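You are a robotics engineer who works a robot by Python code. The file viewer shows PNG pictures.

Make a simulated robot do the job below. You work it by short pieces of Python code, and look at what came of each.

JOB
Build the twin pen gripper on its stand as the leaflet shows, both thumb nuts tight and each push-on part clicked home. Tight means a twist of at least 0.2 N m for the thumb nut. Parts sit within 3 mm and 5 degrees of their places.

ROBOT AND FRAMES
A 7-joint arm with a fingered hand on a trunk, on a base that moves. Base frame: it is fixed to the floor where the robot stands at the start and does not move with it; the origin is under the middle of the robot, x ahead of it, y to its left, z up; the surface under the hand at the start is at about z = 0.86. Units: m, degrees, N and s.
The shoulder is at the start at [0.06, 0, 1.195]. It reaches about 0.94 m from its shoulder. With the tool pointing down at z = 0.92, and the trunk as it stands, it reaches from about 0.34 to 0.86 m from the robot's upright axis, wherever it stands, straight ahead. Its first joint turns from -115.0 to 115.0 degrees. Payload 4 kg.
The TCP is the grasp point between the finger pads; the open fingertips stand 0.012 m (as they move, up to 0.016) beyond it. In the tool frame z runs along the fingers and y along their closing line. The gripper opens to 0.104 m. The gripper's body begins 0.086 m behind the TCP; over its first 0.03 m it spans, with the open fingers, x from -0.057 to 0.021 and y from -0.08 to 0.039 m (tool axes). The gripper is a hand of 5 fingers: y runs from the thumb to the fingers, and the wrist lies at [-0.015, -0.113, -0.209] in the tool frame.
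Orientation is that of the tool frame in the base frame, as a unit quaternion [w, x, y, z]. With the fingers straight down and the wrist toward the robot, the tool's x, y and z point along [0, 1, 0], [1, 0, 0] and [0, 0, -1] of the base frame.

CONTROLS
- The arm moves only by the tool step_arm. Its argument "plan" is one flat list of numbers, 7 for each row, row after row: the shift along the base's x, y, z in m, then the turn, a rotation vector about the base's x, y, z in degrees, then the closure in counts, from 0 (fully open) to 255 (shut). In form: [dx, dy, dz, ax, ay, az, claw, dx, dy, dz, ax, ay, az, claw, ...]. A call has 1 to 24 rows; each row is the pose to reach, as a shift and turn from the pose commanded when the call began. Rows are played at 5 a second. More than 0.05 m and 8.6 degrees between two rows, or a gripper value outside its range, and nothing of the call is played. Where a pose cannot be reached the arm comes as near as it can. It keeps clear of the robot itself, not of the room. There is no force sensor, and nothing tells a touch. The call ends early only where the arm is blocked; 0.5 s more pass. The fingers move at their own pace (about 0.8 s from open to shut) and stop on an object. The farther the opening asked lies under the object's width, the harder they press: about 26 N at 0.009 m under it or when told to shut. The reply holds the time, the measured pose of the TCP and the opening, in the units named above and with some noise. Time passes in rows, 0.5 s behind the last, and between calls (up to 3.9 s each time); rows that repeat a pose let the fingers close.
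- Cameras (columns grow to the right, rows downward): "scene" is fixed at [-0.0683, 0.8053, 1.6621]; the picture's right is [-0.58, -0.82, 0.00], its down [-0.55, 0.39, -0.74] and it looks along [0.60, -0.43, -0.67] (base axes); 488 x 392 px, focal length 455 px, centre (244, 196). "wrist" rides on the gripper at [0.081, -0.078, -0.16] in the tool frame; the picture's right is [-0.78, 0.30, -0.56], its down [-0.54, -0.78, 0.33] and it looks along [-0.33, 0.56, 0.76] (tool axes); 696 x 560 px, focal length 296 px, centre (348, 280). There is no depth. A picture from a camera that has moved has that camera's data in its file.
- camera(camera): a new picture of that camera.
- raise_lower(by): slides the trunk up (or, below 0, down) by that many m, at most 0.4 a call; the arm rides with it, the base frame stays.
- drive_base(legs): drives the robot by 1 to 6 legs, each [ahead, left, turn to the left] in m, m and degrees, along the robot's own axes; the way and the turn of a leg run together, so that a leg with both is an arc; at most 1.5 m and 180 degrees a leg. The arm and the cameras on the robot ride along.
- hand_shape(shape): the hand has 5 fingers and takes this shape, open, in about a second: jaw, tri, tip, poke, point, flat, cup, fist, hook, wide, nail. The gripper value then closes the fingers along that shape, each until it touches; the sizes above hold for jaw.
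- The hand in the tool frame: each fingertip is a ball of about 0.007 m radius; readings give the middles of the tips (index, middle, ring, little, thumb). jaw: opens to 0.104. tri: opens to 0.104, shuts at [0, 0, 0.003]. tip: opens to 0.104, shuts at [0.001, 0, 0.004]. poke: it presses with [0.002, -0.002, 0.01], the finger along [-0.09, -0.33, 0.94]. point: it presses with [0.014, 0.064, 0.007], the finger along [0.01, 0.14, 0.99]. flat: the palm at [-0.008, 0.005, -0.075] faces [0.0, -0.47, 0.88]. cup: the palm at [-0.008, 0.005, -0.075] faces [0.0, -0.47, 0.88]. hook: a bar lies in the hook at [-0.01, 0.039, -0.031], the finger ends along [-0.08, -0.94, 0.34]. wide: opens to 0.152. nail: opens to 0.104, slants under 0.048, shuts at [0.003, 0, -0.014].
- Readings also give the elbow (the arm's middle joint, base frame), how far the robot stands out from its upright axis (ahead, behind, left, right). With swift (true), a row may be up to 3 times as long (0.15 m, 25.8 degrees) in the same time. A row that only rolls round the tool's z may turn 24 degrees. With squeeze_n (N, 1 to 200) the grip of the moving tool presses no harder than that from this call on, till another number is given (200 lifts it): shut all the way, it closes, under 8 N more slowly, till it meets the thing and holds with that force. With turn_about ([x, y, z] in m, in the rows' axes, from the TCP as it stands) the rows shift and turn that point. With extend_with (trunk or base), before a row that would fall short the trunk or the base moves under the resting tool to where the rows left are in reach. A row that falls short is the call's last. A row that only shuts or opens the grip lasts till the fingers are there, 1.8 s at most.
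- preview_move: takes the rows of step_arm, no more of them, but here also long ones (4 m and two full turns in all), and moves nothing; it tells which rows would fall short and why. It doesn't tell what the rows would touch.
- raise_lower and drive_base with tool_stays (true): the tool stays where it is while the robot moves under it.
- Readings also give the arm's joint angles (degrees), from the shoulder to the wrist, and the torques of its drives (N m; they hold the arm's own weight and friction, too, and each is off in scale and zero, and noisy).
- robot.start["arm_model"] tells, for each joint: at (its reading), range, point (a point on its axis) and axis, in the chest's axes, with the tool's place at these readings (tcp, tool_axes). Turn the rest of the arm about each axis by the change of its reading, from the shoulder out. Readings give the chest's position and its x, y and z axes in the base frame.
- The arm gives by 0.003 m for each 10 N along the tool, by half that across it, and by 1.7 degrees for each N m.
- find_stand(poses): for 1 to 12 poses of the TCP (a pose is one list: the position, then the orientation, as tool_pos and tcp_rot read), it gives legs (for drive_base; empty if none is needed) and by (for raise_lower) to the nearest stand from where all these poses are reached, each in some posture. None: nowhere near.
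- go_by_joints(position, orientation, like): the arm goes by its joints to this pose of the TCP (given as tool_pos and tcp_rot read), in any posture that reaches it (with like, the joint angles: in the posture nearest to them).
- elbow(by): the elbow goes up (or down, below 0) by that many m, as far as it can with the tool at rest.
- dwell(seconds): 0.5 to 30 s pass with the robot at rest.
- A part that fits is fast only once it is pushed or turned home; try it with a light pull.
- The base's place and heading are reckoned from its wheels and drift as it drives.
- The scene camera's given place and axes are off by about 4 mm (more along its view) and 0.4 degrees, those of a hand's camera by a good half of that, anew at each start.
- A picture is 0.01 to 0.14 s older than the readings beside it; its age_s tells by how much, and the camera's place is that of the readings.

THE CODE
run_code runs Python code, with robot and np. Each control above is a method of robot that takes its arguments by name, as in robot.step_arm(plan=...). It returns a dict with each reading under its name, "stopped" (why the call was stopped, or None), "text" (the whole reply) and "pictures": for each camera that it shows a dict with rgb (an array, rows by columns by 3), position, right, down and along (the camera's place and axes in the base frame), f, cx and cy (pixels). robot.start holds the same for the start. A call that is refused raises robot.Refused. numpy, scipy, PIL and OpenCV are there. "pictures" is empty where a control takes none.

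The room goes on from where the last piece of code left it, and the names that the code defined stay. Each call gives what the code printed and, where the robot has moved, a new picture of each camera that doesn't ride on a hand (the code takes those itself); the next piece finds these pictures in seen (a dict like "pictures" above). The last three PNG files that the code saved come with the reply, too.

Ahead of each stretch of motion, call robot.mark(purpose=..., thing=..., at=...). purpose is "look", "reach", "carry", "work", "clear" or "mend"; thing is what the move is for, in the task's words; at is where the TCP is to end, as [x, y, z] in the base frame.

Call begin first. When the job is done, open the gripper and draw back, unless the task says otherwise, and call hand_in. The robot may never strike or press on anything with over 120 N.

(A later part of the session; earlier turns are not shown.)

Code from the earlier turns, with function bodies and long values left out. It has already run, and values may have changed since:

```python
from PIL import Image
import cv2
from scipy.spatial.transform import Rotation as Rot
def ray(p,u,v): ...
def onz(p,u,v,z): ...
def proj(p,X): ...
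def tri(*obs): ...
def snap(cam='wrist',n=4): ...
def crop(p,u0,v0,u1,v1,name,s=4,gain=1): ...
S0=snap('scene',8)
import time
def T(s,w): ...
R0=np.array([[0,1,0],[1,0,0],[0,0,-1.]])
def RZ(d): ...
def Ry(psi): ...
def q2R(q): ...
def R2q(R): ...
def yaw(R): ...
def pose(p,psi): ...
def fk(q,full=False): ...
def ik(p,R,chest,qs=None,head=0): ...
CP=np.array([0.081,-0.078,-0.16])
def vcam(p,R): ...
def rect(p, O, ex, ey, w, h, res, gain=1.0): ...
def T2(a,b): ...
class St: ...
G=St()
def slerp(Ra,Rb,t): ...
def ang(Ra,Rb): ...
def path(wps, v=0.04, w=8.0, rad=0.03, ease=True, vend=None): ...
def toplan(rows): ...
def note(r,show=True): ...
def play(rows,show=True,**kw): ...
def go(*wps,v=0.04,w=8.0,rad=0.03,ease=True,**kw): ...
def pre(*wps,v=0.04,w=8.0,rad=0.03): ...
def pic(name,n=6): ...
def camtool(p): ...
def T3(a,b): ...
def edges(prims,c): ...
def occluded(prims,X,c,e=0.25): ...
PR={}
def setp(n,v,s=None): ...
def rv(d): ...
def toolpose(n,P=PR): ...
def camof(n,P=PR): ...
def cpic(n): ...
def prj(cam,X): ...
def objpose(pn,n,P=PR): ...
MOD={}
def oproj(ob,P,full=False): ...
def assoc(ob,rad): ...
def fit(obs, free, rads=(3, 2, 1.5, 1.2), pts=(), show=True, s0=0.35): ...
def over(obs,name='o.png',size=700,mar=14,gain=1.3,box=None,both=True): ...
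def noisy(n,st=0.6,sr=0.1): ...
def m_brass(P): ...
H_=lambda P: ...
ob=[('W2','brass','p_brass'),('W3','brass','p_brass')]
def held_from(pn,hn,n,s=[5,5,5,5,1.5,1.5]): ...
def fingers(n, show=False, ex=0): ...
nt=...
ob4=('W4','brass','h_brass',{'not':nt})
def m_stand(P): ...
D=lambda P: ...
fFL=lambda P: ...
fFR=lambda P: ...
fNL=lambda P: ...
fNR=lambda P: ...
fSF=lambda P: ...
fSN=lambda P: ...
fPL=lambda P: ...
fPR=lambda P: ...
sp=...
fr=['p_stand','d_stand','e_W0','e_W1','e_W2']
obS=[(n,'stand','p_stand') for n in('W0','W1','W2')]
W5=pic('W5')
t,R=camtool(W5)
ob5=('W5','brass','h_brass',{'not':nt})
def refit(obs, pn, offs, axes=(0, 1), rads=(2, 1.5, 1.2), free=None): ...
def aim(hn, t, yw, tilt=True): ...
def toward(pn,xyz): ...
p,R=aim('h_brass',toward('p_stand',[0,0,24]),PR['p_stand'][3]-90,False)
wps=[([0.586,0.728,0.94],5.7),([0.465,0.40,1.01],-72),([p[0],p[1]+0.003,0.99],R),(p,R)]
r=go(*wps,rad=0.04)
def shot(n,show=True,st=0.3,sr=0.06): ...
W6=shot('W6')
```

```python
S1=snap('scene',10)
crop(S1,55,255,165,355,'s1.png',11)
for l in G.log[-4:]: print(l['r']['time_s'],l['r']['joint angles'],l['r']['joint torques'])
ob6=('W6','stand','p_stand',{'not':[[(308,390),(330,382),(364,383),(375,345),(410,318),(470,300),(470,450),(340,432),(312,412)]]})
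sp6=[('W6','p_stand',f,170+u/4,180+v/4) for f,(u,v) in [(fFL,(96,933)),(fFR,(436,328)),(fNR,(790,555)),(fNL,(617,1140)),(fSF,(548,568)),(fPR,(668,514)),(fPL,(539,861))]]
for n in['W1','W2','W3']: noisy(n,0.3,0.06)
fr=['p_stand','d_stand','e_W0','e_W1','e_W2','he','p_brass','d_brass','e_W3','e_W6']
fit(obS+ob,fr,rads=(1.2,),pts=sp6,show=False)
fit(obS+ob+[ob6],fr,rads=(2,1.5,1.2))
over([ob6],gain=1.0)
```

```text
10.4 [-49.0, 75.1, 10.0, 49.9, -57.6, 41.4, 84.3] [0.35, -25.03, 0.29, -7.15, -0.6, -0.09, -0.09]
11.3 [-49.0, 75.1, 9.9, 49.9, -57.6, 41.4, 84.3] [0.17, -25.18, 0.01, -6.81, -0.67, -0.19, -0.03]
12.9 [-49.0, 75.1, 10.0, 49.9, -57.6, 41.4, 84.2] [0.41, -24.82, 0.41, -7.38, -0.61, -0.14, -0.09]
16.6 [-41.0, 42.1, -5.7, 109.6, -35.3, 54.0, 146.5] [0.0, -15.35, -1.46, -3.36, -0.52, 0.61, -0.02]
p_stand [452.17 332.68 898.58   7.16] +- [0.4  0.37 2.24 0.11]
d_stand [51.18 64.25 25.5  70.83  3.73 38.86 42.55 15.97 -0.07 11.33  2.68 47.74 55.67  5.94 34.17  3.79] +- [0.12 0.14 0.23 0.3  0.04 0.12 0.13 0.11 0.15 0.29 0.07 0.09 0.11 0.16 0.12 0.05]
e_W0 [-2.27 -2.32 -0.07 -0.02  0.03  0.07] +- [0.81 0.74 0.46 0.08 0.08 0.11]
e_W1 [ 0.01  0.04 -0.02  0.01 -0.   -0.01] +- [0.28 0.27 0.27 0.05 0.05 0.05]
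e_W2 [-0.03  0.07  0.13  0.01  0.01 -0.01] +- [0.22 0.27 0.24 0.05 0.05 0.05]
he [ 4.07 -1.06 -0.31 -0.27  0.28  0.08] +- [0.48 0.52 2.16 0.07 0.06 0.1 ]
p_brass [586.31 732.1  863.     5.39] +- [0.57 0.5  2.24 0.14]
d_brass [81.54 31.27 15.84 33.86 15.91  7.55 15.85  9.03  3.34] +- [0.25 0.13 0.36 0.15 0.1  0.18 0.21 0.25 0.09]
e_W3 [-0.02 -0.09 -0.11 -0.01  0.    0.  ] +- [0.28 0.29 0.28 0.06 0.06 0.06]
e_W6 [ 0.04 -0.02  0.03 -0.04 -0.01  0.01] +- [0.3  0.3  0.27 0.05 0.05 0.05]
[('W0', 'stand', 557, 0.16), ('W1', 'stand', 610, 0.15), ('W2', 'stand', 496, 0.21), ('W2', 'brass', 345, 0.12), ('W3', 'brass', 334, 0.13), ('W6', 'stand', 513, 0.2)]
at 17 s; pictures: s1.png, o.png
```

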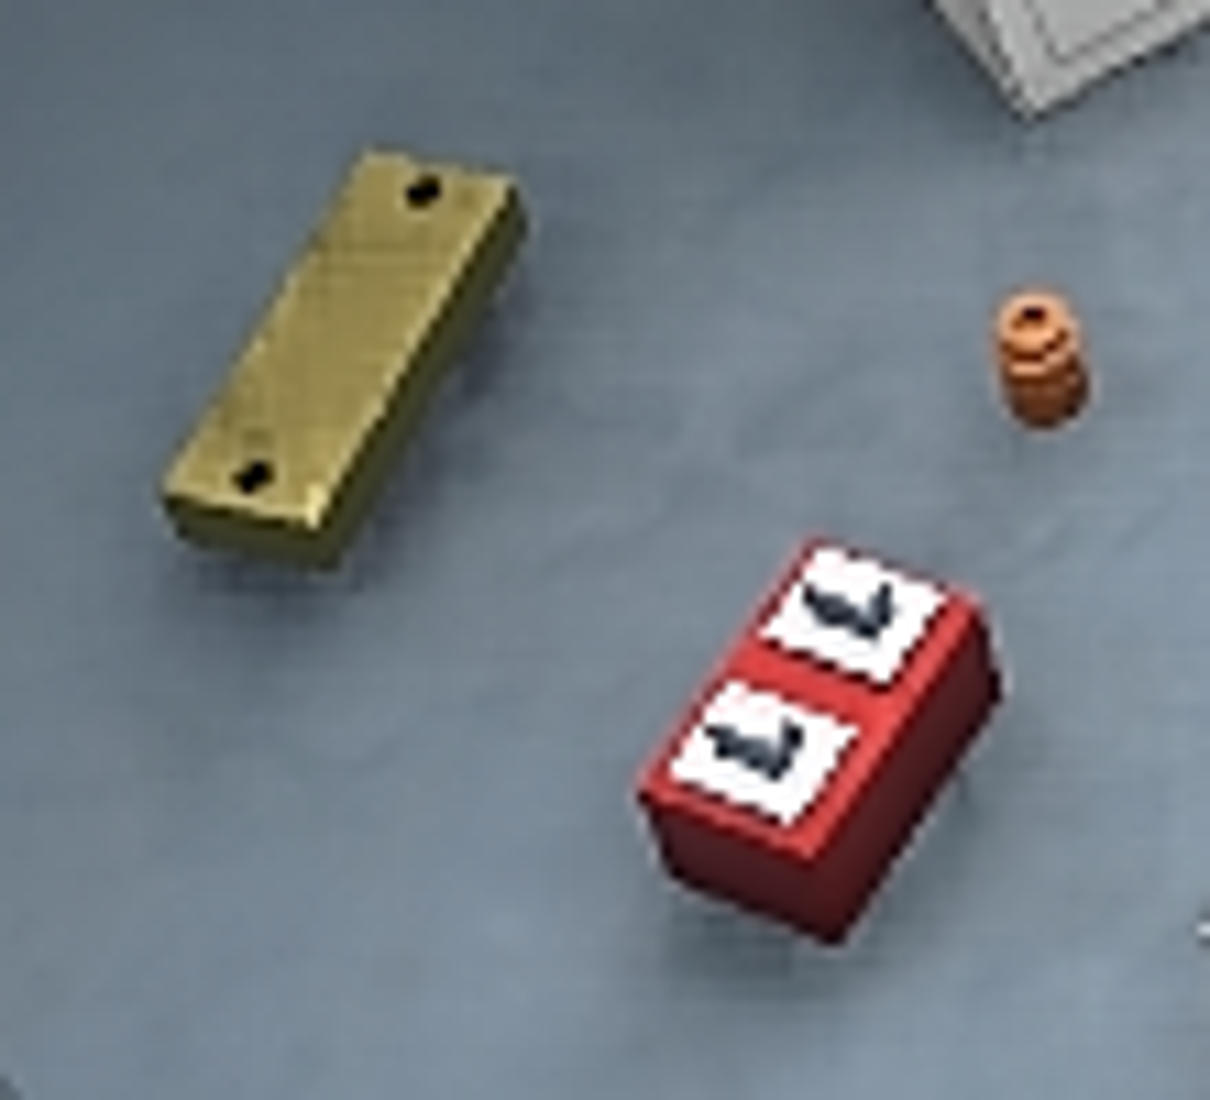

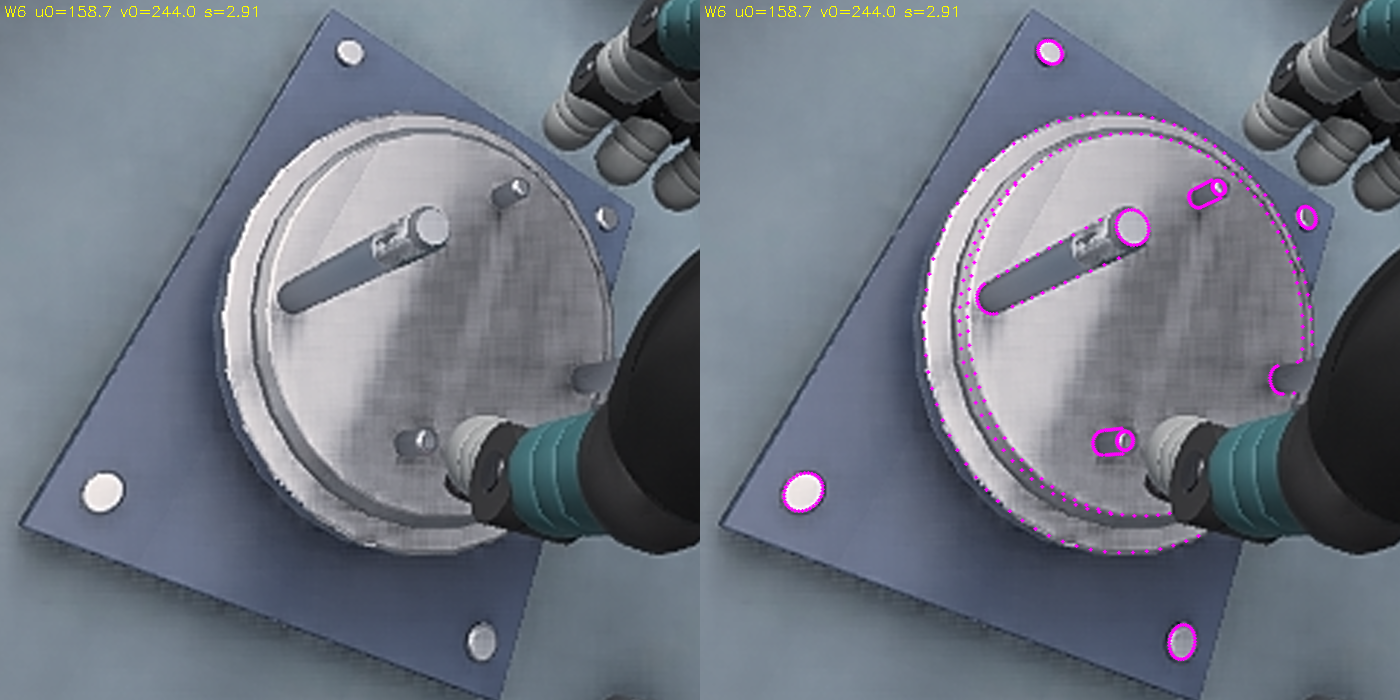

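```python
G.pics['S0']=S0;G.pics['S1']=S1;setp('sc',[0]*6,[5]*3+[0.5]*3)
C={n:cpic(n) for n in['W0','W1','W2','W3']}
def TT(**k): 
    X,e=tri(*[(cpic(n),u/2,v/2) for n,(u,v) in k.items()]); return X*1000
KP={'BL':(TT(W1=(129,452),W2=(480,596)),(446/3,797/3)),'BR':(TT(W0=(492,559),W1=(675,716),W2=(910,857)),(861/3,570/3)),'TR':(TT(W0=(724,218),W1=(933,458),W2=(1258,642)),(90+982/6,70+45/6)),
'pc':(TT(W1=(196,675),W2=(545,829)),(60+1081/7,255+114/7)),'yel':(TT(W0=(207,903),W1=(516,1094)),(1051/3,743/3)),'blk':(TT(W1=(137,153),W2=(478,297),W3=(762,423)),(189/3,706/3)),'org':(TT(W2=(385,640),W3=(759,998)),(55+1032/11,255+316/11)),'nut2':(TT(W0=(720,470),W1=(838,595)),(90+1137/6,70+346/6))}
for k,v in KP.items(): print(k,v[0].round(1))
setp('p_0',[0,0,0,0])
scp=[('S0','p_0',list(X),u,v) for X,(u,v) in KP.values()]+[('S0','p_stand',f,225+u/10,195+v/10) for f,(u,v) in [(fFL,(174,531)),(fFR,(560,264)),(fNR,(877,492)),(fNL,(489,793)),(fSF,(373,158)),(fSN,(692,320))]]
fit([],['sc'],rads=(1,),pts=scp)
fit([('S0','stand','p_stand'),('S0','brass','p_brass')],['sc'],rads=(1.5,1.2),pts=scp,show=False); print(PR['sc'])
SC=cpic('S1')
cs=np.array([onz(SC,55+u/11,255+v/11,0.888) for u,v in[(367,150),(516,178),(320,527),(160,494),(423,190),(253,476)]]); print(cs, cs[:4].mean(0)); d=cs[4]-cs[5]; print(np.linalg.norm(d),np.degrees(np.arctan2(d[1],d[0])))
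def Rt(psi,th): return Ry(psi)@Rot.from_euler('y',-th,degrees=True).as_matrix()
print('cam height at +50',(Rt(0,50)@CP)[2], (Rt(0,-30)@CP))
ch=np.array([0.04,0.204,1.195])
for ps,th in[(-55,-35),(-10,10),(35,50),(35,-35),(35,0)]:
    q,e=ik([0.585,0.745,0.885],Rt(ps,th),ch,G.r['joint angles']); print(ps,th,q.round(0),round(e,1),(fk(q,1)[2][[3,5]]+ch).round(2).tolist())
```

```text
BL [578.1 600.2 868.1]
BR [601.5 179.8 867.3]
TR [ 750.5  187.9 1127.8]
pc [479.7 489.9 868.9]
yel [341.9 211.1 891.1]
blk [759.3 728.4 887.6]
org [518.5 627.3 886.9]
nut2 [831.   25.9 871.5]
sc [-4.91 -3.29  6.32 -0.    0.05 -0.25] +- [2.   2.18 2.11 0.11 0.13 0.09]
[('S0', 'p_0', 2, 0.23), ('S0', 'p_0', 2, 1.15), ('S0', 'p_0', 2, 0.25), ('S0', 'p_0', 2, 0.28), ('S0', 'p_0', 2, 0.23), ('S0', 'p_0', 2, 0.22), ('S0', 'p_0', 2, 0.02), ('S0', 'p_0', 2, 0.69), ('S0', 'p_stand', 2, 0.1), ('S0', 'p_stand', 2, 0.08), ('S0', 'p_stand', 2, 0.2), ('S0', 'p_stand', 2, 0.06), ('S0', 'p_stand', 2, 0.23), ('S0', 'p_stand', 2, 0.25)]
[-3.7144 -4.5236  5.2986  0.0407  0.0428 -0.2727]
[[0.6301 0.7154 0.888 ]
 [0.6065 0.6942 0.888 ]
 [0.5508 0.7552 0.888 ]
 [0.5749 0.7766 0.888 ]
 [0.6142 0.7102 0.888 ]
 [0.5688 0.7612 0.888 ]] [0.5906 0.7354 0.888 ]
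0.06827860226558312 -48.31976851423493
cam height at +50 0.040796417657209066 [-0.078  -0.0099  0.1791]
-55 -35 [-65.  83. -11.  40. -46.  58. 157.] 0.0 [[0.25, 0.52, 1.24], [0.41, 0.76, 1.05]]
-10 10 [-57.  97.  -4.   2. -35.  76.  72.] 1.4 [[0.29, 0.49, 1.15], [0.48, 0.78, 1.09]]
35 50 [-64.  96. -11.  15. -53.  64.  37.] 0.0 [[0.25, 0.52, 1.16], [0.41, 0.8, 1.03]]
35 -35 [-43.  76.  -9.  57. -89. -30. 124.] 0.0 [[0.35, 0.43, 1.28], [0.57, 0.57, 1.05]]
35 0 [-40.  74.  19.  54. -59.  25.  53.] 0.0 [[0.35, 0.42, 1.29], [0.5, 0.67, 1.09]]
at 17 s; pictures: none, as the robot has not moved
```

```python
def tipuv(n):
    t,R=toolpose(n);cam=camof(n);F=np.array(G.pics[n]['r']['fingertips'])*1000;X=t+F@R.T
    return prj(cam,X),7*cam[2]/((X-cam[0])@cam[1][:,2])
def showtips(n,box,name='o.png',size=900):
    h=box[2];c=np.array(box[:2]);s=size/(2*h);M=np.array([[s,0,(-(c[0]-h)+0.5)*s-0.5],[0,s,(-(c[1]-h)+0.5)*s-0.5]])
    im=np.clip(cv2.warpAffine(G.pics[n]['rgb'],M,(size,size),flags=cv2.INTER_CUBIC)*1.2,0,255).astype(np.uint8)
    for a,rr in zip(*tipuv(n)):
        a=(a-(c-h))*s; cv2.circle(im,(int(a[0]),int(a[1])),int(rr*s),(255,0,255),1,cv2.LINE_AA)
    Image.fromarray(im).save(name)
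print(tipuv('W6')); showtips('W6',(365,340,85))
```

```text
(array([[355.6539, 288.5678],
       [371.7836, 300.625 ],
       [391.4331, 308.3336],
       [417.9183, 312.9768],
       [324.3249, 401.0622]]), array([ 9.5283,  9.2755,  9.1965,  9.2959, 11.993 ]))
at 17 s; pictures: o.png
```

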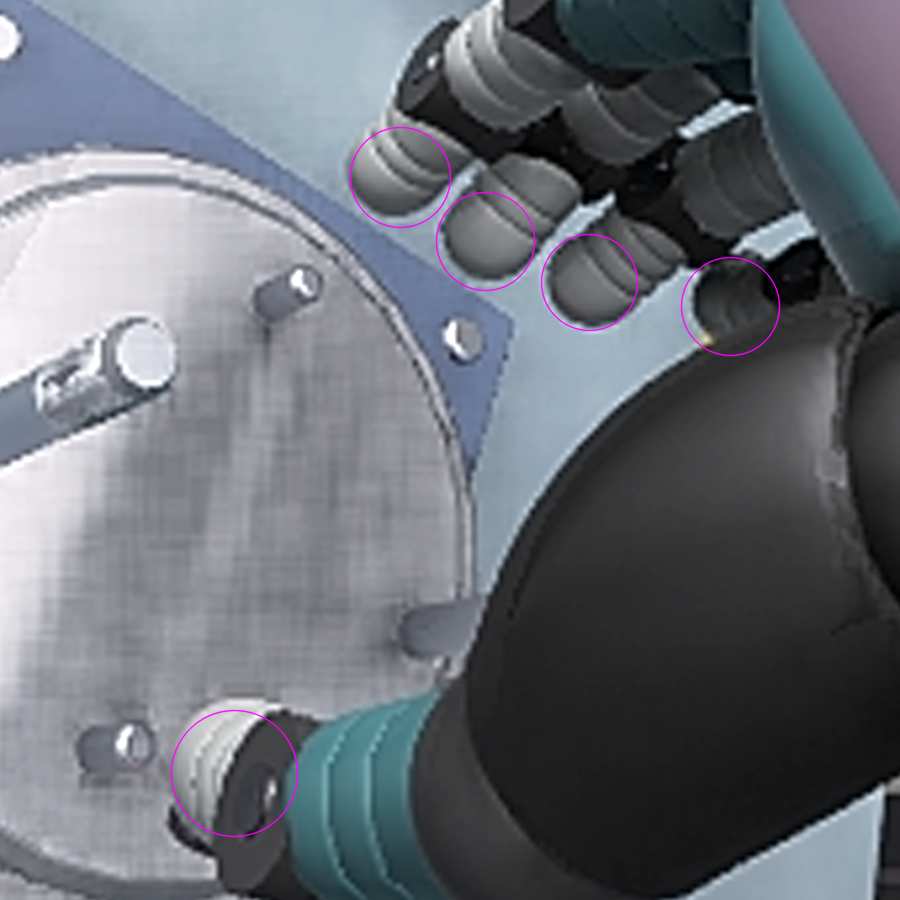

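```python
PIN=np.array([0.0005,0,0.0035])
def at(P,R): return np.array(P,float)-R@PIN
Ra=Rt(-48.3,-35)
robot.mark(purpose='mend',thing='brass manifold',at=[0.591,0.735,0.882])
wps=[([G.p[0],G.p[1]+0.003,1.0],None,60),([0.51,0.60,1.01],Rt(-60,-22),20),(at([0.591,0.7354,0.935],Ra),Ra,0)]
pre(*wps)
r=go(*wps,rad=0.04)
r=robot.hand_shape(shape='tip'); G.claw=0; note(r); print(r['fingertips'],r['joint angles'],r['joint torques'])
W7=shot('W7'); crop(W7,200,200,480,480,'w1.png',3.5,1.3)
S2=snap('scene',6); crop(S2,30,200,180,340,'s1.png',7,1.2)
```

```text
14 every row is in reach
fingertips at the last pose, as now bent (base frame): [[0.619, 0.707, 0.938], [0.609, 0.698, 0.928], [0.598, 0.687, 0.923], [0.584, 0.672, 0.923], [0.562, 0.763, 0.936]]
t 20.0 cmd [0.5892 0.7338 0.9376] yaw -48.3 err mm [ 0.3 -1.9  0. ] rot [ 0.02  0.19 -0.31] w 0.1035 stop None
t 20.9 cmd [0.5892 0.7338 0.9376] yaw -48.3 err mm [ 0.4 -1.9 -0.2] rot [ 0.15  0.24 -0.38] w 0.1025 stop None
[[0.0007, 0.0585, 0.0033], [-0.0094, -0.0017, -0.043], [-0.0263, -0.0072, -0.051], [-0.0367, -0.0083, -0.0574], [0.0, -0.0597, 0.0024]] [-62.4, 71.0, -6.7, 55.3, -54.8, 51.1, 156.7] [0.31, -24.06, -1.85, -6.64, -0.79, 0.3, -0.12]
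W7 tcp [587.63 732.78 937.28] off [-1.56 -1.01 -0.3 ] [ 0.16  0.39 -0.31]
at 21 s; pictures: scene, w1.png, s1.png
```

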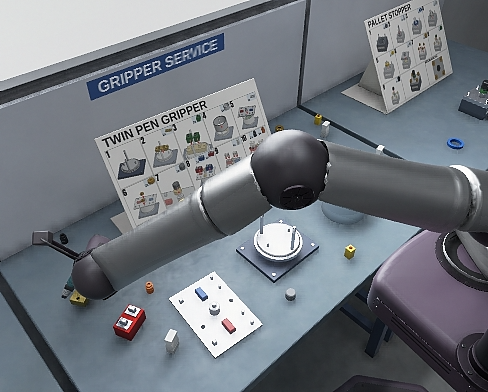

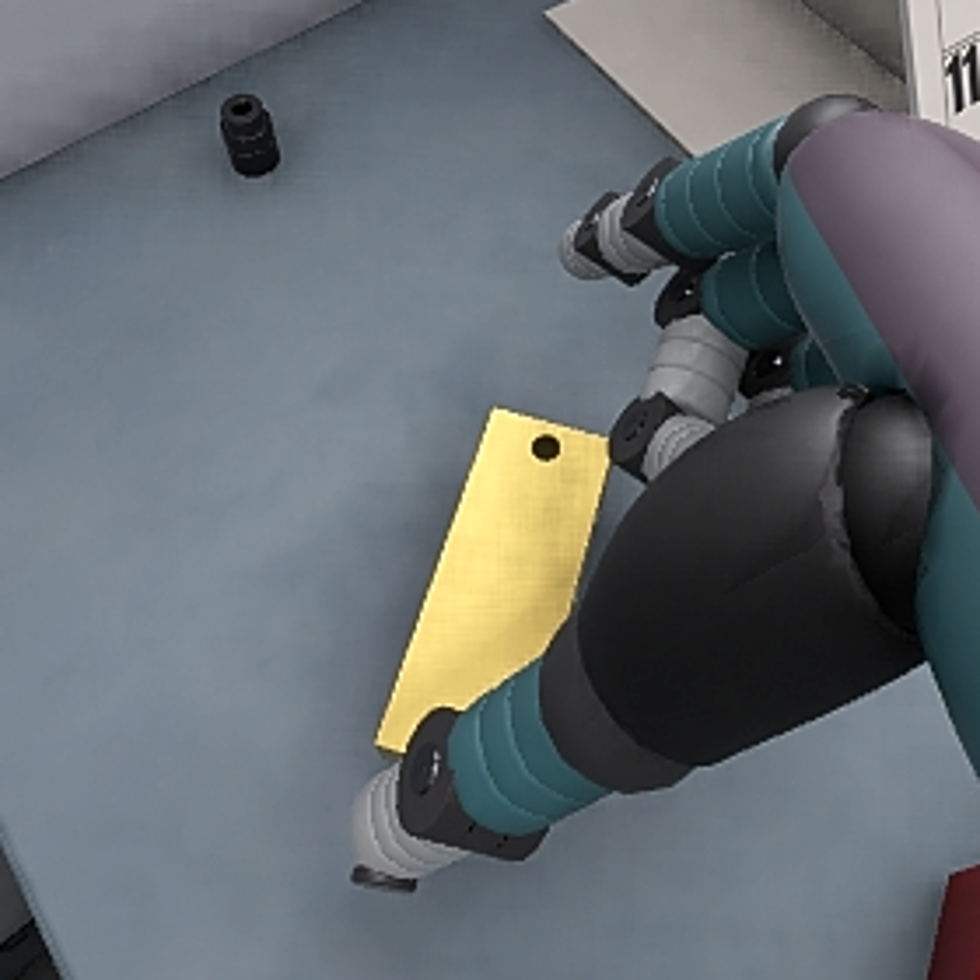

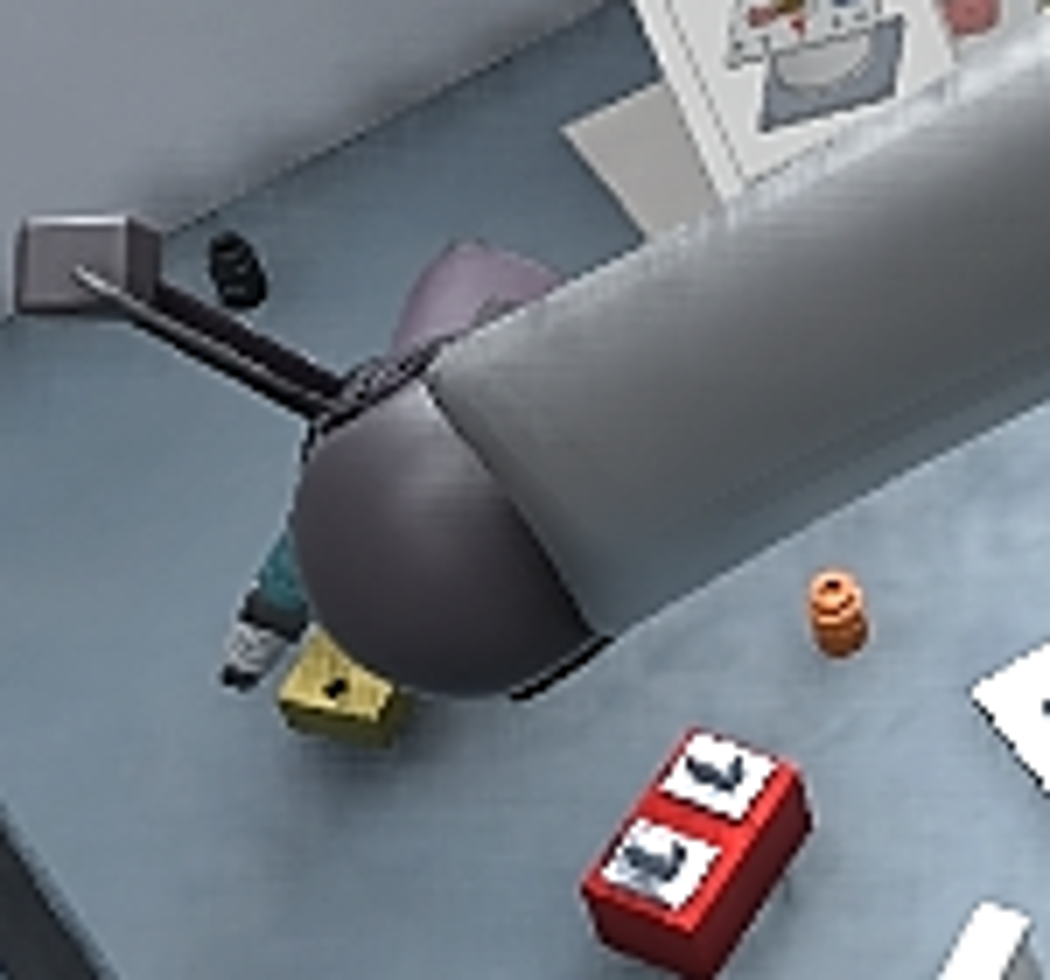

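```python
def intool(n,u,v,x):
    t,R=toolpose(n);o,d=ray(cpic(n),u,v);o=R.T@(o*1000-t);d=R.T@d;return (o+d*(x-o[0])/d[0]).round(1)
for k,(u,v),x in [('mid PIP',(690,291),-2),('mid DIP',(634,427),-2.5),('ring PIP',(776,362),-18),('idx PIP',(651,190),12),('idx DIP',(605,215),9.5),('thumb IP',(433,768),9),('thumb nail',(385,880),0)]:
    print(k,intool('W7',200+u/3.5,200+v/3.5,x))
def m_brassU(P):
    L,W,H,hx,bx,bl,bw,bh,hr=P['d_brass']
    return [('box',0,0,bh,bh+H,L,W,dict(n=2)),('circ',hx,0,bh+H,hr),('circ',-hx,0,bh+H,hr)]
MOD['brassU']=m_brassU; setp('p_bU',[590.8,735.4,863,-48.3],[5,5,1.5,3])
hp=[(200+u/3.5,200+v/3.5) for u,v in [(395,765),(425,700),(470,700),(530,650),(570,600),(600,530),(604,425),(640,390),(900,390),(900,900),(395,900)]]
o7=('W7','brassU','p_bU',{'not':[hp]}); oS=('S1','brassU','p_bU')
refit([o7,oS],'p_bU',np.arange(-3,3.1,1)); over([o7,oS],size=560,gain=1.0)
```

```text
mid PIP [ -2.   32.7 -35.5]
mid DIP [ -2.5   6.2 -28.6]
ring PIP [-18.   24.4 -43. ]
idx PIP [ 12.   46.7 -35.9]
idx DIP [  9.5  52.2 -17.1]
thumb IP [  9.  -54.1 -18.9]
thumb nail [  0.  -67.5   1.4]
p_bU [586.89 736.3  866.63 -48.15] +- [0.27 0.16 0.51 0.23]
[('W7', 'brassU', 104, 0.14), ('S1', 'brassU', 229, 0.27)]
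at 21 s; pictures: o.png
```

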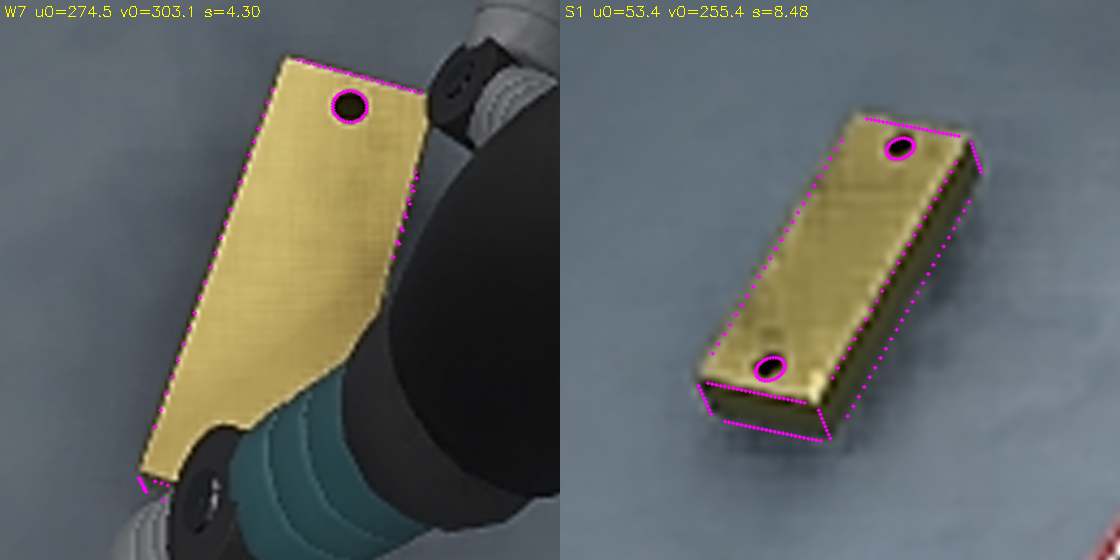

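```python
_objpose=objpose
def objpose(pn,n,P=PR):
    v=P[pn]
    if len(v)==3: return np.array([v[0],v[1],P['tab'][0]]),RZ(v[2])
    return _objpose(pn,n,P)
setp('tab',[863],[5]); setp('p_brass',PR['p_brass'][[0,1,3]],[10,10,5]); setp('p_bU',PR['p_bU'][[0,1,3]],[10,10,5])
# shared points between pictures, for the bundle
BP=[]
def bp(name,**k):
    X=TT(**{n:v for n,v in k.items() if n[0]!='S'}); setp('p_'+name,[*X,0],[20,20,20,1e-3])
    for n,(u,v) in k.items(): BP.append((n,'p_'+name,[0,0,0],u/2,v/2))
bp('kBL',W1=(129,452),W2=(480,596),S0=(446/1.5,797/1.5)); bp('kTR',W0=(724,218),W1=(933,458),W2=(1258,642),S0=(180+982/3,140+45/3)); bp('kpc',W1=(196,675),W2=(545,829),S0=(120+1081/3.5,510+114/3.5))
bp('kyel',W0=(207,903),W1=(516,1094),S0=(1051/1.5,743/1.5)); bp('kblk',W2=(478,297),W3=(762,423),W7=(400+242/1.75,400+106/1.75)); bp('korg',W2=(385,640),W3=(759,998),S0=(110+1032/5.5,510+316/5.5)); bp('knut',W0=(720,470),W1=(838,595),S0=(180+1137/3,140+346/3))
CALO=obS+ob+[ob6,o7,oS,('S0','stand','p_stand'),('S0','brass','p_brass')]
CALF=['he','sc','tab','p_stand','d_stand','p_brass','d_brass','p_bU']+['e_W%d'%i for i in(0,1,2,3,6,7)]+list(dict.fromkeys(b[1] for b in BP))
t0=time.time(); sd=fit(CALO,CALF,rads=(1.5,1.2),pts=BP,show=False); print(time.time()-t0)
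for n in CALF[:14]: print(n,PR[n].round(2),'+-',sd[n].round(2))
print([np.round(prj(camof(b[0]),PR[b[1]][:3])-b[3:],1).tolist() for b in BP])
```

```text
2.9862377643585205
he [ 4.37 -1.2   1.96 -0.28  0.25  0.01] +- [0.39 0.49 0.85 0.07 0.06 0.08]
sc [-0.93 -4.75  4.44  0.03  0.23 -0.24] +- [2.16 2.47 1.76 0.11 0.14 0.11]
tab [860.81] +- [1.16]
p_stand [452.39 332.77 896.4    7.22] +- [0.33 0.35 0.99 0.09]
d_stand [51.17 64.24 25.45 70.84  3.73 38.88 42.55 15.99 -0.06 11.32  2.67 47.74 55.67  5.97 34.17  3.79] +- [0.11 0.13 0.22 0.28 0.04 0.11 0.11 0.11 0.14 0.28 0.07 0.08 0.09 0.16 0.11 0.05]
p_brass [586.14 732.44   5.45] +- [0.5  0.35 0.13]
d_brass [81.54 31.28 15.8  33.86 15.91  7.63 15.83  9.15  3.35] +- [0.22 0.11 0.31 0.14 0.1  0.18 0.21 0.23 0.08]
p_bU [589.84 736.12 -48.31] +- [0.57 0.37 0.23]
e_W0 [-1.77 -2.51 -0.04  0.01  0.07  0.05] +- [0.7  0.62 0.41 0.08 0.08 0.09]
e_W1 [ 0.05  0.08 -0.07 -0.01 -0.03 -0.01] +- [0.27 0.26 0.26 0.05 0.05 0.05]
e_W2 [-0.04  0.    0.22  0.03  0.01 -0.01] +- [0.22 0.25 0.23 0.05 0.05 0.05]
e_W3 [-0.13 -0.03 -0.11 -0.01  0.01  0.01] +- [0.26 0.27 0.27 0.06 0.06 0.06]
e_W6 [-0.02  0.02  0.03 -0.03 -0.01  0.01] +- [0.29 0.28 0.25 0.05 0.05 0.05]
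e_W7 [ 0.15 -0.05 -0.07 -0.    0.01  0.01] +- [0.29 0.28 0.28 0.06 0.06 0.06]
[[-0.1, 0.4], [0.2, -0.3], [-0.1, -0.0], [0.2, -0.3], [-0.2, 0.4], [-0.2, 0.1], [-0.1, -0.2], [0.1, 0.1], [0.0, 0.1], [-0.3, -0.0], [-0.0, -0.2], [-0.1, -0.0], [0.5, -0.0], [0.3, -0.3], [0.1, 0.0], [0.0, 0.4], [-0.1, 0.2], [0.2, -0.1], [-0.2, 0.3], [-0.5, 0.5], [0.8, -0.3], [-0.4, 0.1]]
at 21 s; pictures: none, as the robot has not moved
```

```python
G.off=np.zeros(3);G.offR=np.eye(3)
def shot(n,show=True,st=0.3,sr=0.06,keep=False):
    p=pic(n); noisy(n,st,sr); t,R=camtool(p); G.tp=t;G.tR=R
    if not keep: G.off=t-G.p;G.offR=R@G.R.T
    if show: print(n,'tcp',(t*1000).round(2),'off',((t-G.p)*1000).round(2),np.degrees(Rot.from_matrix(R@G.R.T).as_rotvec()).round(2))
    return p
def cm(p,R,c=None): return (np.array(p,float)-G.off,G.offR.T@(Ry(R) if np.isscalar(R) else R),c)
t,R=camtool(W7);G.off=t-G.p;G.offR=R@G.R.T
r=go(cm(at([0.5898,0.7361,0.878],Ra),Ra),v=0.025); shot('W8')
r=play([(G.p,G.R,255)]); print(r['fingertips'],r['joint torques'])
r=go((G.p+[0,0,0.012],),v=0.006,ease=False); print(r['fingertips'],r['joint torques'])
W9=shot('W9',keep=True); crop(W9,220,220,460,460,'w1.png',3.5,1.3)
```

```text
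t 22.3 cmd [0.5896 0.7355 0.8809] yaw -48.0 err mm [-0.5 -1.7  1.2] rot [-0.1   0.29 -0.21] w 0.1024 stop None
W8 tcp [588.01 734.35 881.33] off [-1.55 -1.15  0.45] [ 0.    0.44 -0.18]
t 24.0 cmd [0.5896 0.7355 0.8809] yaw -48.0 err mm [-0.5 -1.8  0.7] rot [-0.14  0.39 -0.19] w 0.0846 stop None
[[-0.0008, 0.0445, 0.0055], [-0.0079, -0.0042, -0.0538], [-0.0249, -0.0074, -0.0618], [-0.0359, -0.007, -0.0668], [0.0004, -0.0443, 0.0034]] [0.22, -24.37, -2.05, -6.78, -0.82, 0.42, -0.08]
t 25.2 cmd [0.5896 0.7355 0.8929] yaw -48.0 err mm [-2.9 -2.1  0.7] rot [-0.14  0.39 -0.19] w 0.0847 stop None
[[-0.0008, 0.0445, 0.0055], [-0.0078, -0.002, -0.059], [-0.0256, -0.0036, -0.0666], [-0.0364, -0.005, -0.0712], [0.0003, -0.0449, 0.004]] [-0.18, -25.18, -2.27, -6.53, -0.87, 0.48, -0.02]
W9 tcp [587.53 734.13 892.76] off [-2.03 -1.36 -0.12] [-0.04  0.36 -0.09]
at 25 s; pictures: scene, w1.png
```

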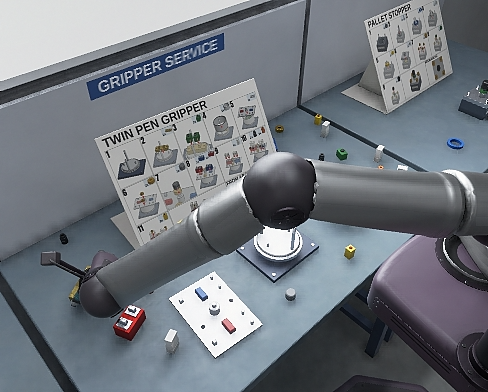

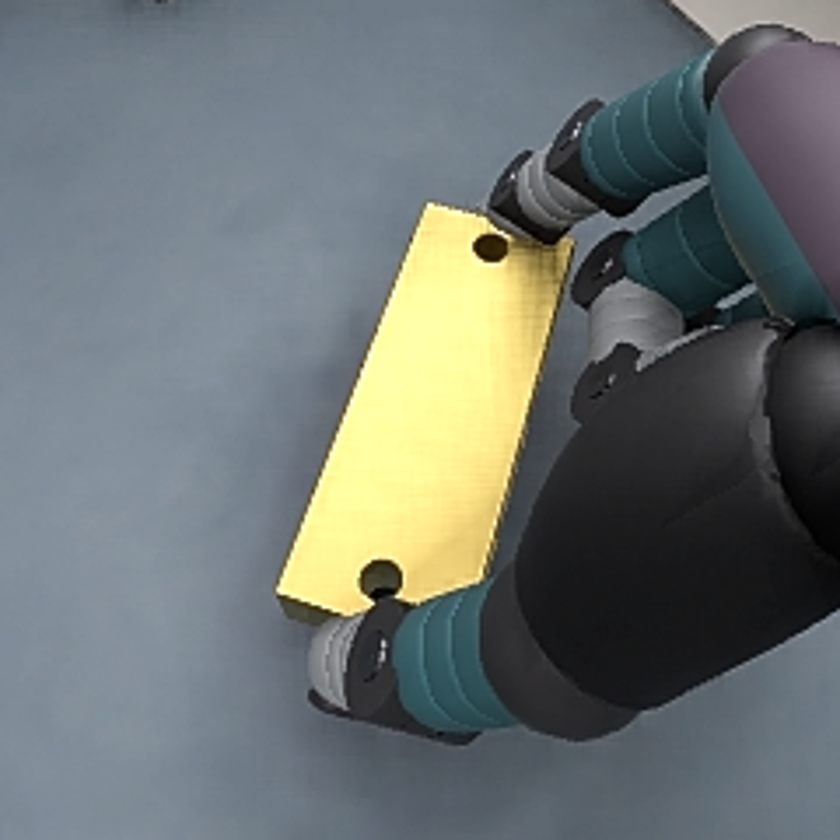

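```python
setp('p_t',[589.5,736,872,-48.3,0,0],[5,5,5,5,8,8])
hp=[(220+u/3.5,220+v/3.5) for u,v in [(315,640),(345,612),(385,595),(420,598),(480,575),(510,560),(840,500),(840,840),(300,840)]]
hp2=[(220+u/3.5,220+v/3.5) for u,v in [(480,205),(490,228),(550,248),(570,235),(600,200),(500,150)]]
o9=('W9','brassU','p_t',{'not':[hp,hp2]}); refit([o9],'p_t',np.arange(-3,3.1,1)); over([o9],size=500,gain=1.0)
t,R=objpose('p_t',None); print('centre',t+R@[0,0,17],'pinch',(G.tp+G.tR@PIN)*1000)
```

```text
p_t [590.54 736.67 872.91 -47.73   0.73  -2.25] +- [0.27 0.25 0.49 0.14 0.48 0.41]
[('W9', 'brassU', 163, 0.14)]
centre [589.8711 736.4563 889.8933] pinch [589.3267 735.7406 890.1738]
at 25 s; pictures: o.png
```

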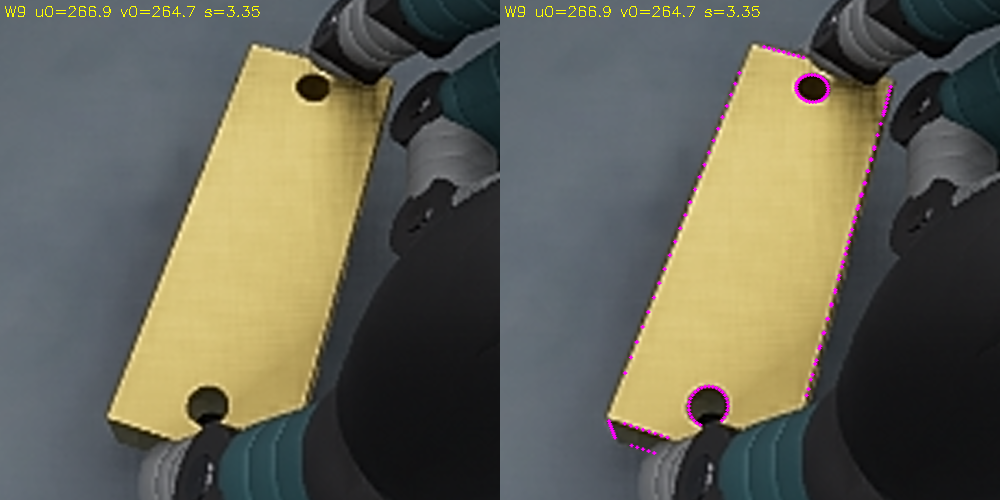

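```python
Rb=Rt(5,-18);Rc=Rt(38,51)
wps=[cm(at([0.584,0.738,0.892],Rb),Rb),cm(at([0.578,0.740,0.888],Rc),Rc),cm(at([0.578,0.740,0.8785],Rc),Rc)]
pre(*wps,v=0.01,w=7,rad=0.004)
r=go(*wps,v=0.01,w=7,rad=0.004); print(r['fingertips'],r['joint angles'],r['joint torques'])
W10=shot('W10'); crop(W10,200,200,480,480,'w1.png',3.2,1.3)
```

```text
21 every row is in reach
fingertips at the last pose, as now bent (base frame): [[0.615, 0.765, 0.878], [0.55, 0.771, 0.924], [0.551, 0.766, 0.942], [0.553, 0.763, 0.954], [0.543, 0.71, 0.878]]
t 29.7 cmd [0.5781 0.743  0.8806] yaw 38.2 err mm [-0.5 -3.3 -0.2] rot [ 0.03  0.06 -0.43] w 0.086 stop None
[[-0.0008, 0.0455, 0.0061], [-0.0078, -0.002, -0.059], [-0.0256, -0.0036, -0.0666], [-0.0364, -0.005, -0.0712], [0.0003, -0.0449, 0.004]] [-63.1, 90.0, 2.5, 29.1, -72.7, 61.8, 45.4] [-0.18, -25.88, -1.64, -7.89, -1.22, 0.31, -0.02]
W10 tcp [577.15 740.58 881.02] off [-0.91 -2.46  0.38] [-0.02  0.13 -0.34]
at 30 s; pictures: scene, w1.png
```

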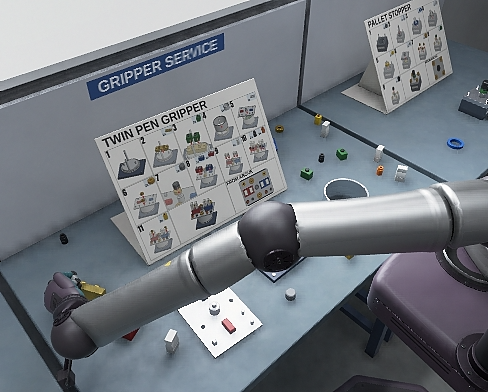

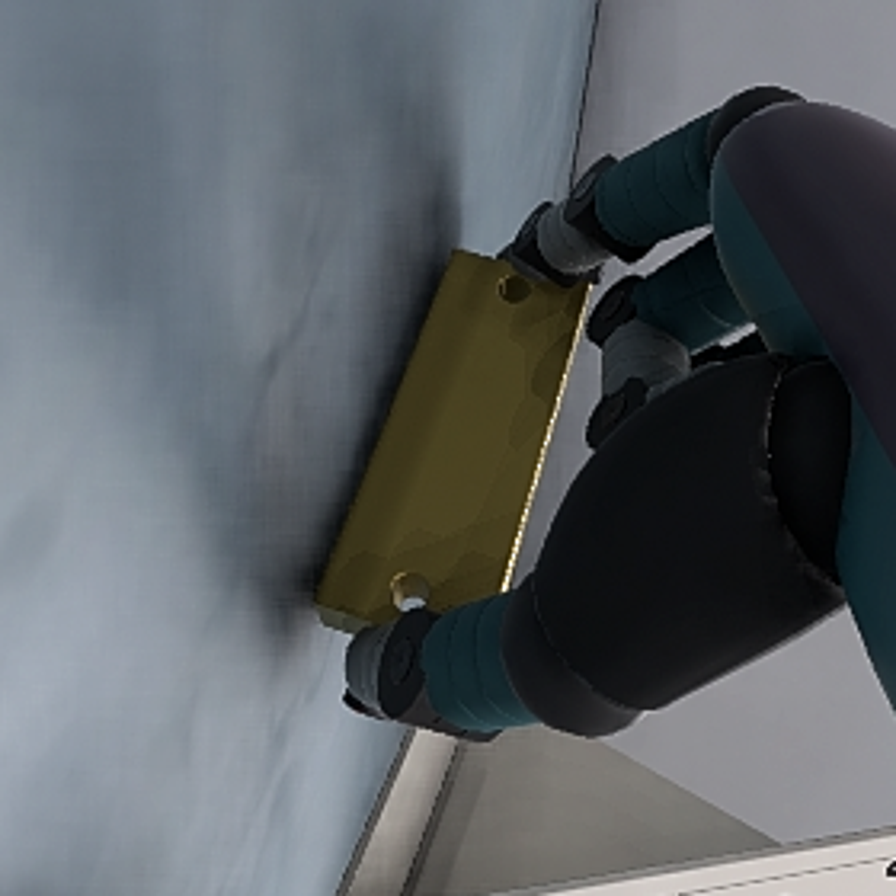

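```python
r=play([(G.p+[0,0,-0.0015],G.R,255),(G.p+[0,0,-0.0015],G.R,0)])
Rd=Rt(38,-28)
r=go(cm(at([0.578,0.740,0.877],Rd),Rd),w=8); print(r['fingertips'],r['joint angles'])
W11=shot('W11'); crop(W11,220,220,460,460,'w1.png',3.5,1.3)
```

```text
t 31.5 cmd [0.5781 0.743  0.8791] yaw 38.2 err mm [-0.7 -2.3 -0.3] rot [ 0.03  0.06 -0.43] w 0.0999 stop None
t 34.3 cmd [0.5802 0.7408 0.8795] yaw 38.3 err mm [-1.7 -0.8  0.3] rot [-0.21  0.29 -0.36] w 0.104 stop None
[[0.0001, 0.0584, 0.0024], [-0.0093, -0.0042, -0.0472], [-0.0247, -0.0068, -0.0569], [-0.036, -0.0087, -0.0617], [0.0001, -0.0601, 0.0021]] [-16.9, 84.0, 50.5, 59.0, -51.4, 16.0, 28.8]
W11 tcp [578.38 741.09 880.85] off [-1.81  0.27  1.38] [-0.24  0.37 -0.13]
at 34 s; pictures: scene, w1.png
```

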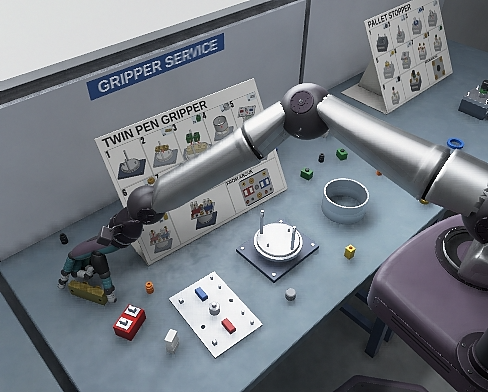

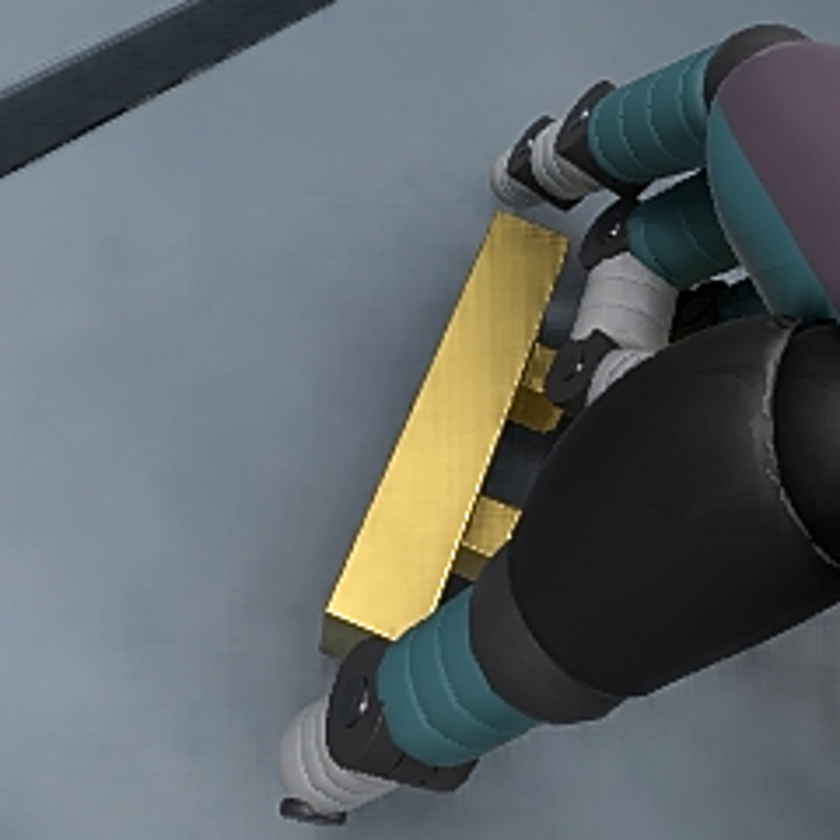

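```python
def m_brassS(P):
    L,W,H=P['d_brass'][:3]; return [('box',0,0,0,W,L,H,dict(n=2))]
MOD['brassS']=m_brassS; setp('p_t',[578.5,740.5,38],[5,5,4])
hp=[(220+u/3.5,220+v/3.5) for u,v in [(325,665),(360,635),(395,635),(430,605),(470,580),(510,540),(840,500),(840,840),(300,840)]]
o=('W11','brassS','p_t',{'not':[hp]}); refit([o],'p_t',np.arange(-4,4.1,1)); over([o],size=450,gain=1.0)
t,R=objpose('p_t',None); pc=(G.tp+G.tR@PIN)*1000; print('pinch in part frame',R.T@(pc-t))
```

```text
p_t [576.52 738.92  34.41] +- [0.09 0.08 0.18]
[('W11', 'brassS', 97, 0.22)]
pinch in part frame [ 2.6072  2.8058 17.1889]
at 34 s; pictures: o.png
```

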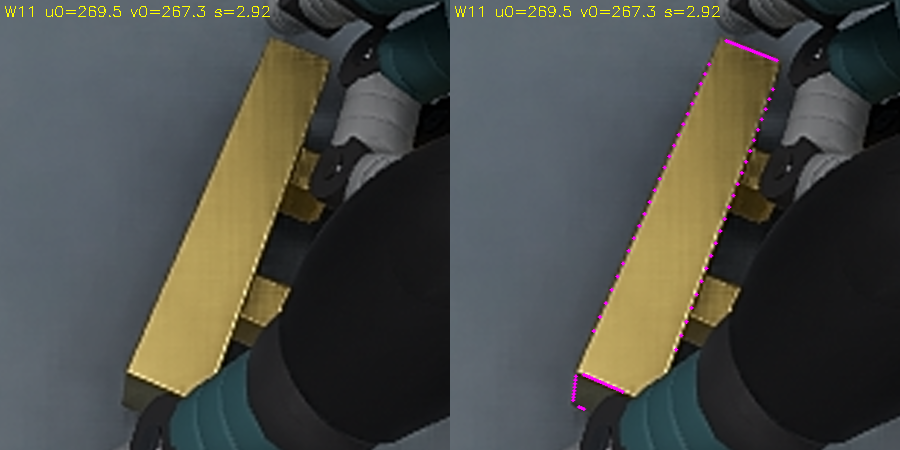

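```python
PIN=np.array([0,0,0.0045]); Rd=Rt(34.4,-30)
P0=toward('p_t',[0,-1.2,16])/1000
r=go(cm(at(P0,Rd),Rd)); r=play([(G.p,G.R,255)]); print(r['fingertips'])
Re=Rt(35,-22);Rf=Rt(40,51); G.off=np.array([-1.2,-1.5,0.4])/1000
wps=[cm(at(P0+[0,0,0.008],Re),Re),cm(at([0.577,0.74,0.882],Rf),Rf),cm(at([0.577,0.74,0.8735],Rf),Rf)]
r=go(*wps,v=0.006,w=7,rad=0.003); print(r['fingertips'],r['joint angles'])
W12=shot('W12'); crop(W12,200,200,480,480,'w1.png',3.2,1.3)
```

```text
t 35.1 cmd [0.5803 0.7358 0.8793] yaw 34.5 err mm [-1.2 -2.4 -0.1] rot [-0.38  0.06 -0.2 ] w 0.104 stop None
t 37.0 cmd [0.5803 0.7358 0.8793] yaw 34.5 err mm [-1.2 -2.4  0.1] rot [-0.43  0.21 -0.16] w 0.076 stop None
[[0.0014, 0.0441, 0.0038], [-0.0086, -0.0032, -0.0537], [-0.0249, -0.0068, -0.0624], [-0.0362, -0.0081, -0.0691], [0.0004, -0.0456, 0.0026]]
t 40.4 cmd [0.576  0.7442 0.8759] yaw 40.1 err mm [-2.1 -1.5  1.7] rot [-0.32  0.03 -0.03] w 0.0759 stop None
[[0.0014, 0.0441, 0.0038], [-0.0087, -0.0014, -0.0583], [-0.0249, -0.004, -0.0644], [-0.0375, -0.0049, -0.0709], [0.0021, -0.0462, 0.0033]] [-64.3, 88.9, -1.6, 32.4, -70.3, 58.2, 46.8]
W12 tcp [574.19 742.64 877.72] off [-1.76 -1.54  1.79] [-0.2   0.14 -0.07]
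at 40 s; pictures: scene, w1.png
```

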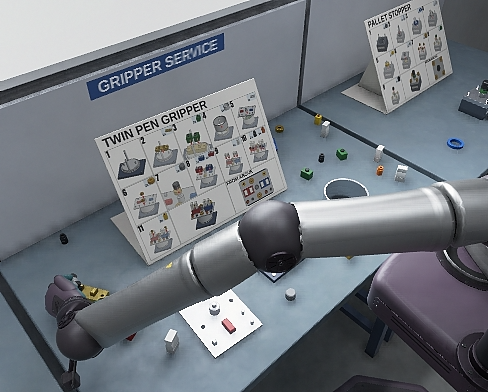

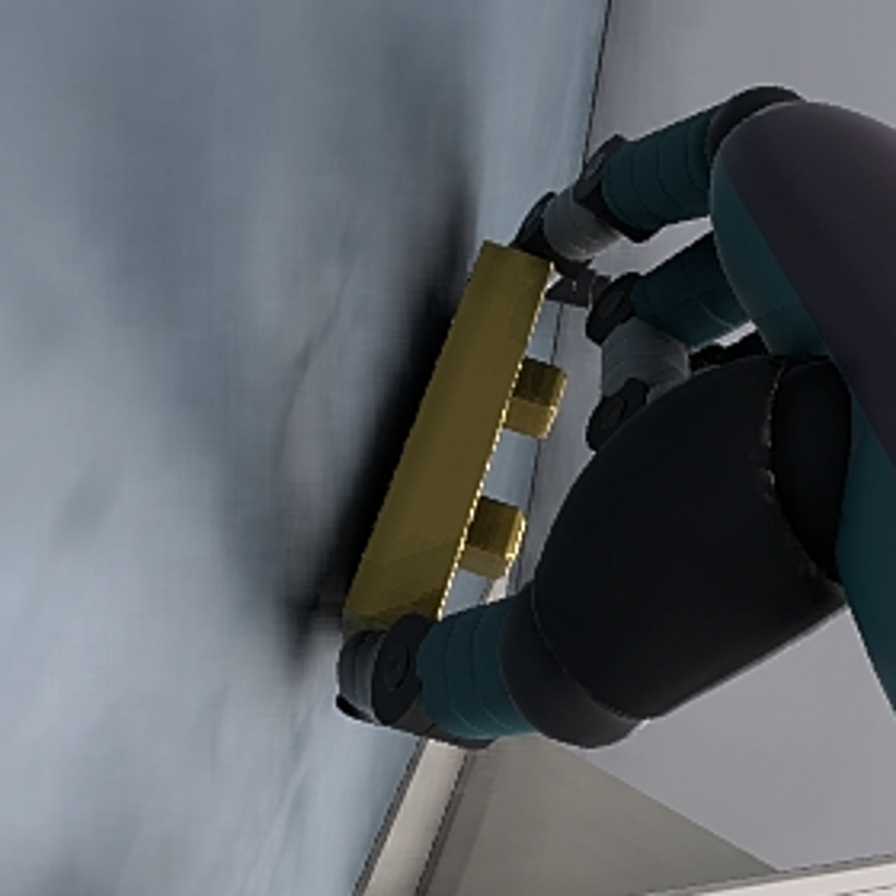

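```python
r=play([(G.p+[0,0,-0.002],G.R,255),(G.p+[0,0,-0.002],G.R,0)])
r=go(cm([0.577,0.740,0.885],Rt(40,35)),cm([0.577,0.740,0.915],40),rad=0.01)
r=robot.hand_shape(shape='jaw'); G.claw=0; note(r); print(r['fingertips'])
W13=shot('W13')
setp('p_b2',[577,740,40],[8,8,6]); o=('W13','brass','p_b2'); refit([o],'p_b2',np.arange(-6,6.1,1),rads=(3,2,1.5,1.2)); over([o],size=520,gain=1.1)
```

```text
t 45.7 cmd [0.576  0.7442 0.8739] yaw 40.1 err mm [-1.6 -2.2  0.3] rot [-0.16  0.24 -0.13] w 0.0943 stop None
t 48.0 cmd [0.5788 0.7415 0.9132] yaw 40.1 err mm [-1.4 -3.4  1.7] rot [-0.04 -0.06 -0.23] w 0.0943 stop None
t 49.0 cmd [0.5788 0.7415 0.9132] yaw 40.1 err mm [-1.5 -2.6  1.5] rot [-0.04 -0.06 -0.23] w 0.0954 stop None
[[0.0052, 0.0581, 0.003], [-0.0108, 0.0561, 0.0038], [-0.0283, 0.0522, 0.0016], [-0.0427, 0.0478, -0.015], [0.0006, -0.0605, 0.0014]]
W13 tcp [577.91 738.11 913.45] off [-0.85 -3.42  0.24] [-0.08 -0.09 -0.18]
p_b2 [574.67 739.51  39.29] +- [0.05 0.05 0.13]
[('W13', 'brass', 326, 0.18)]
at 50 s; pictures: scene, o.png
```

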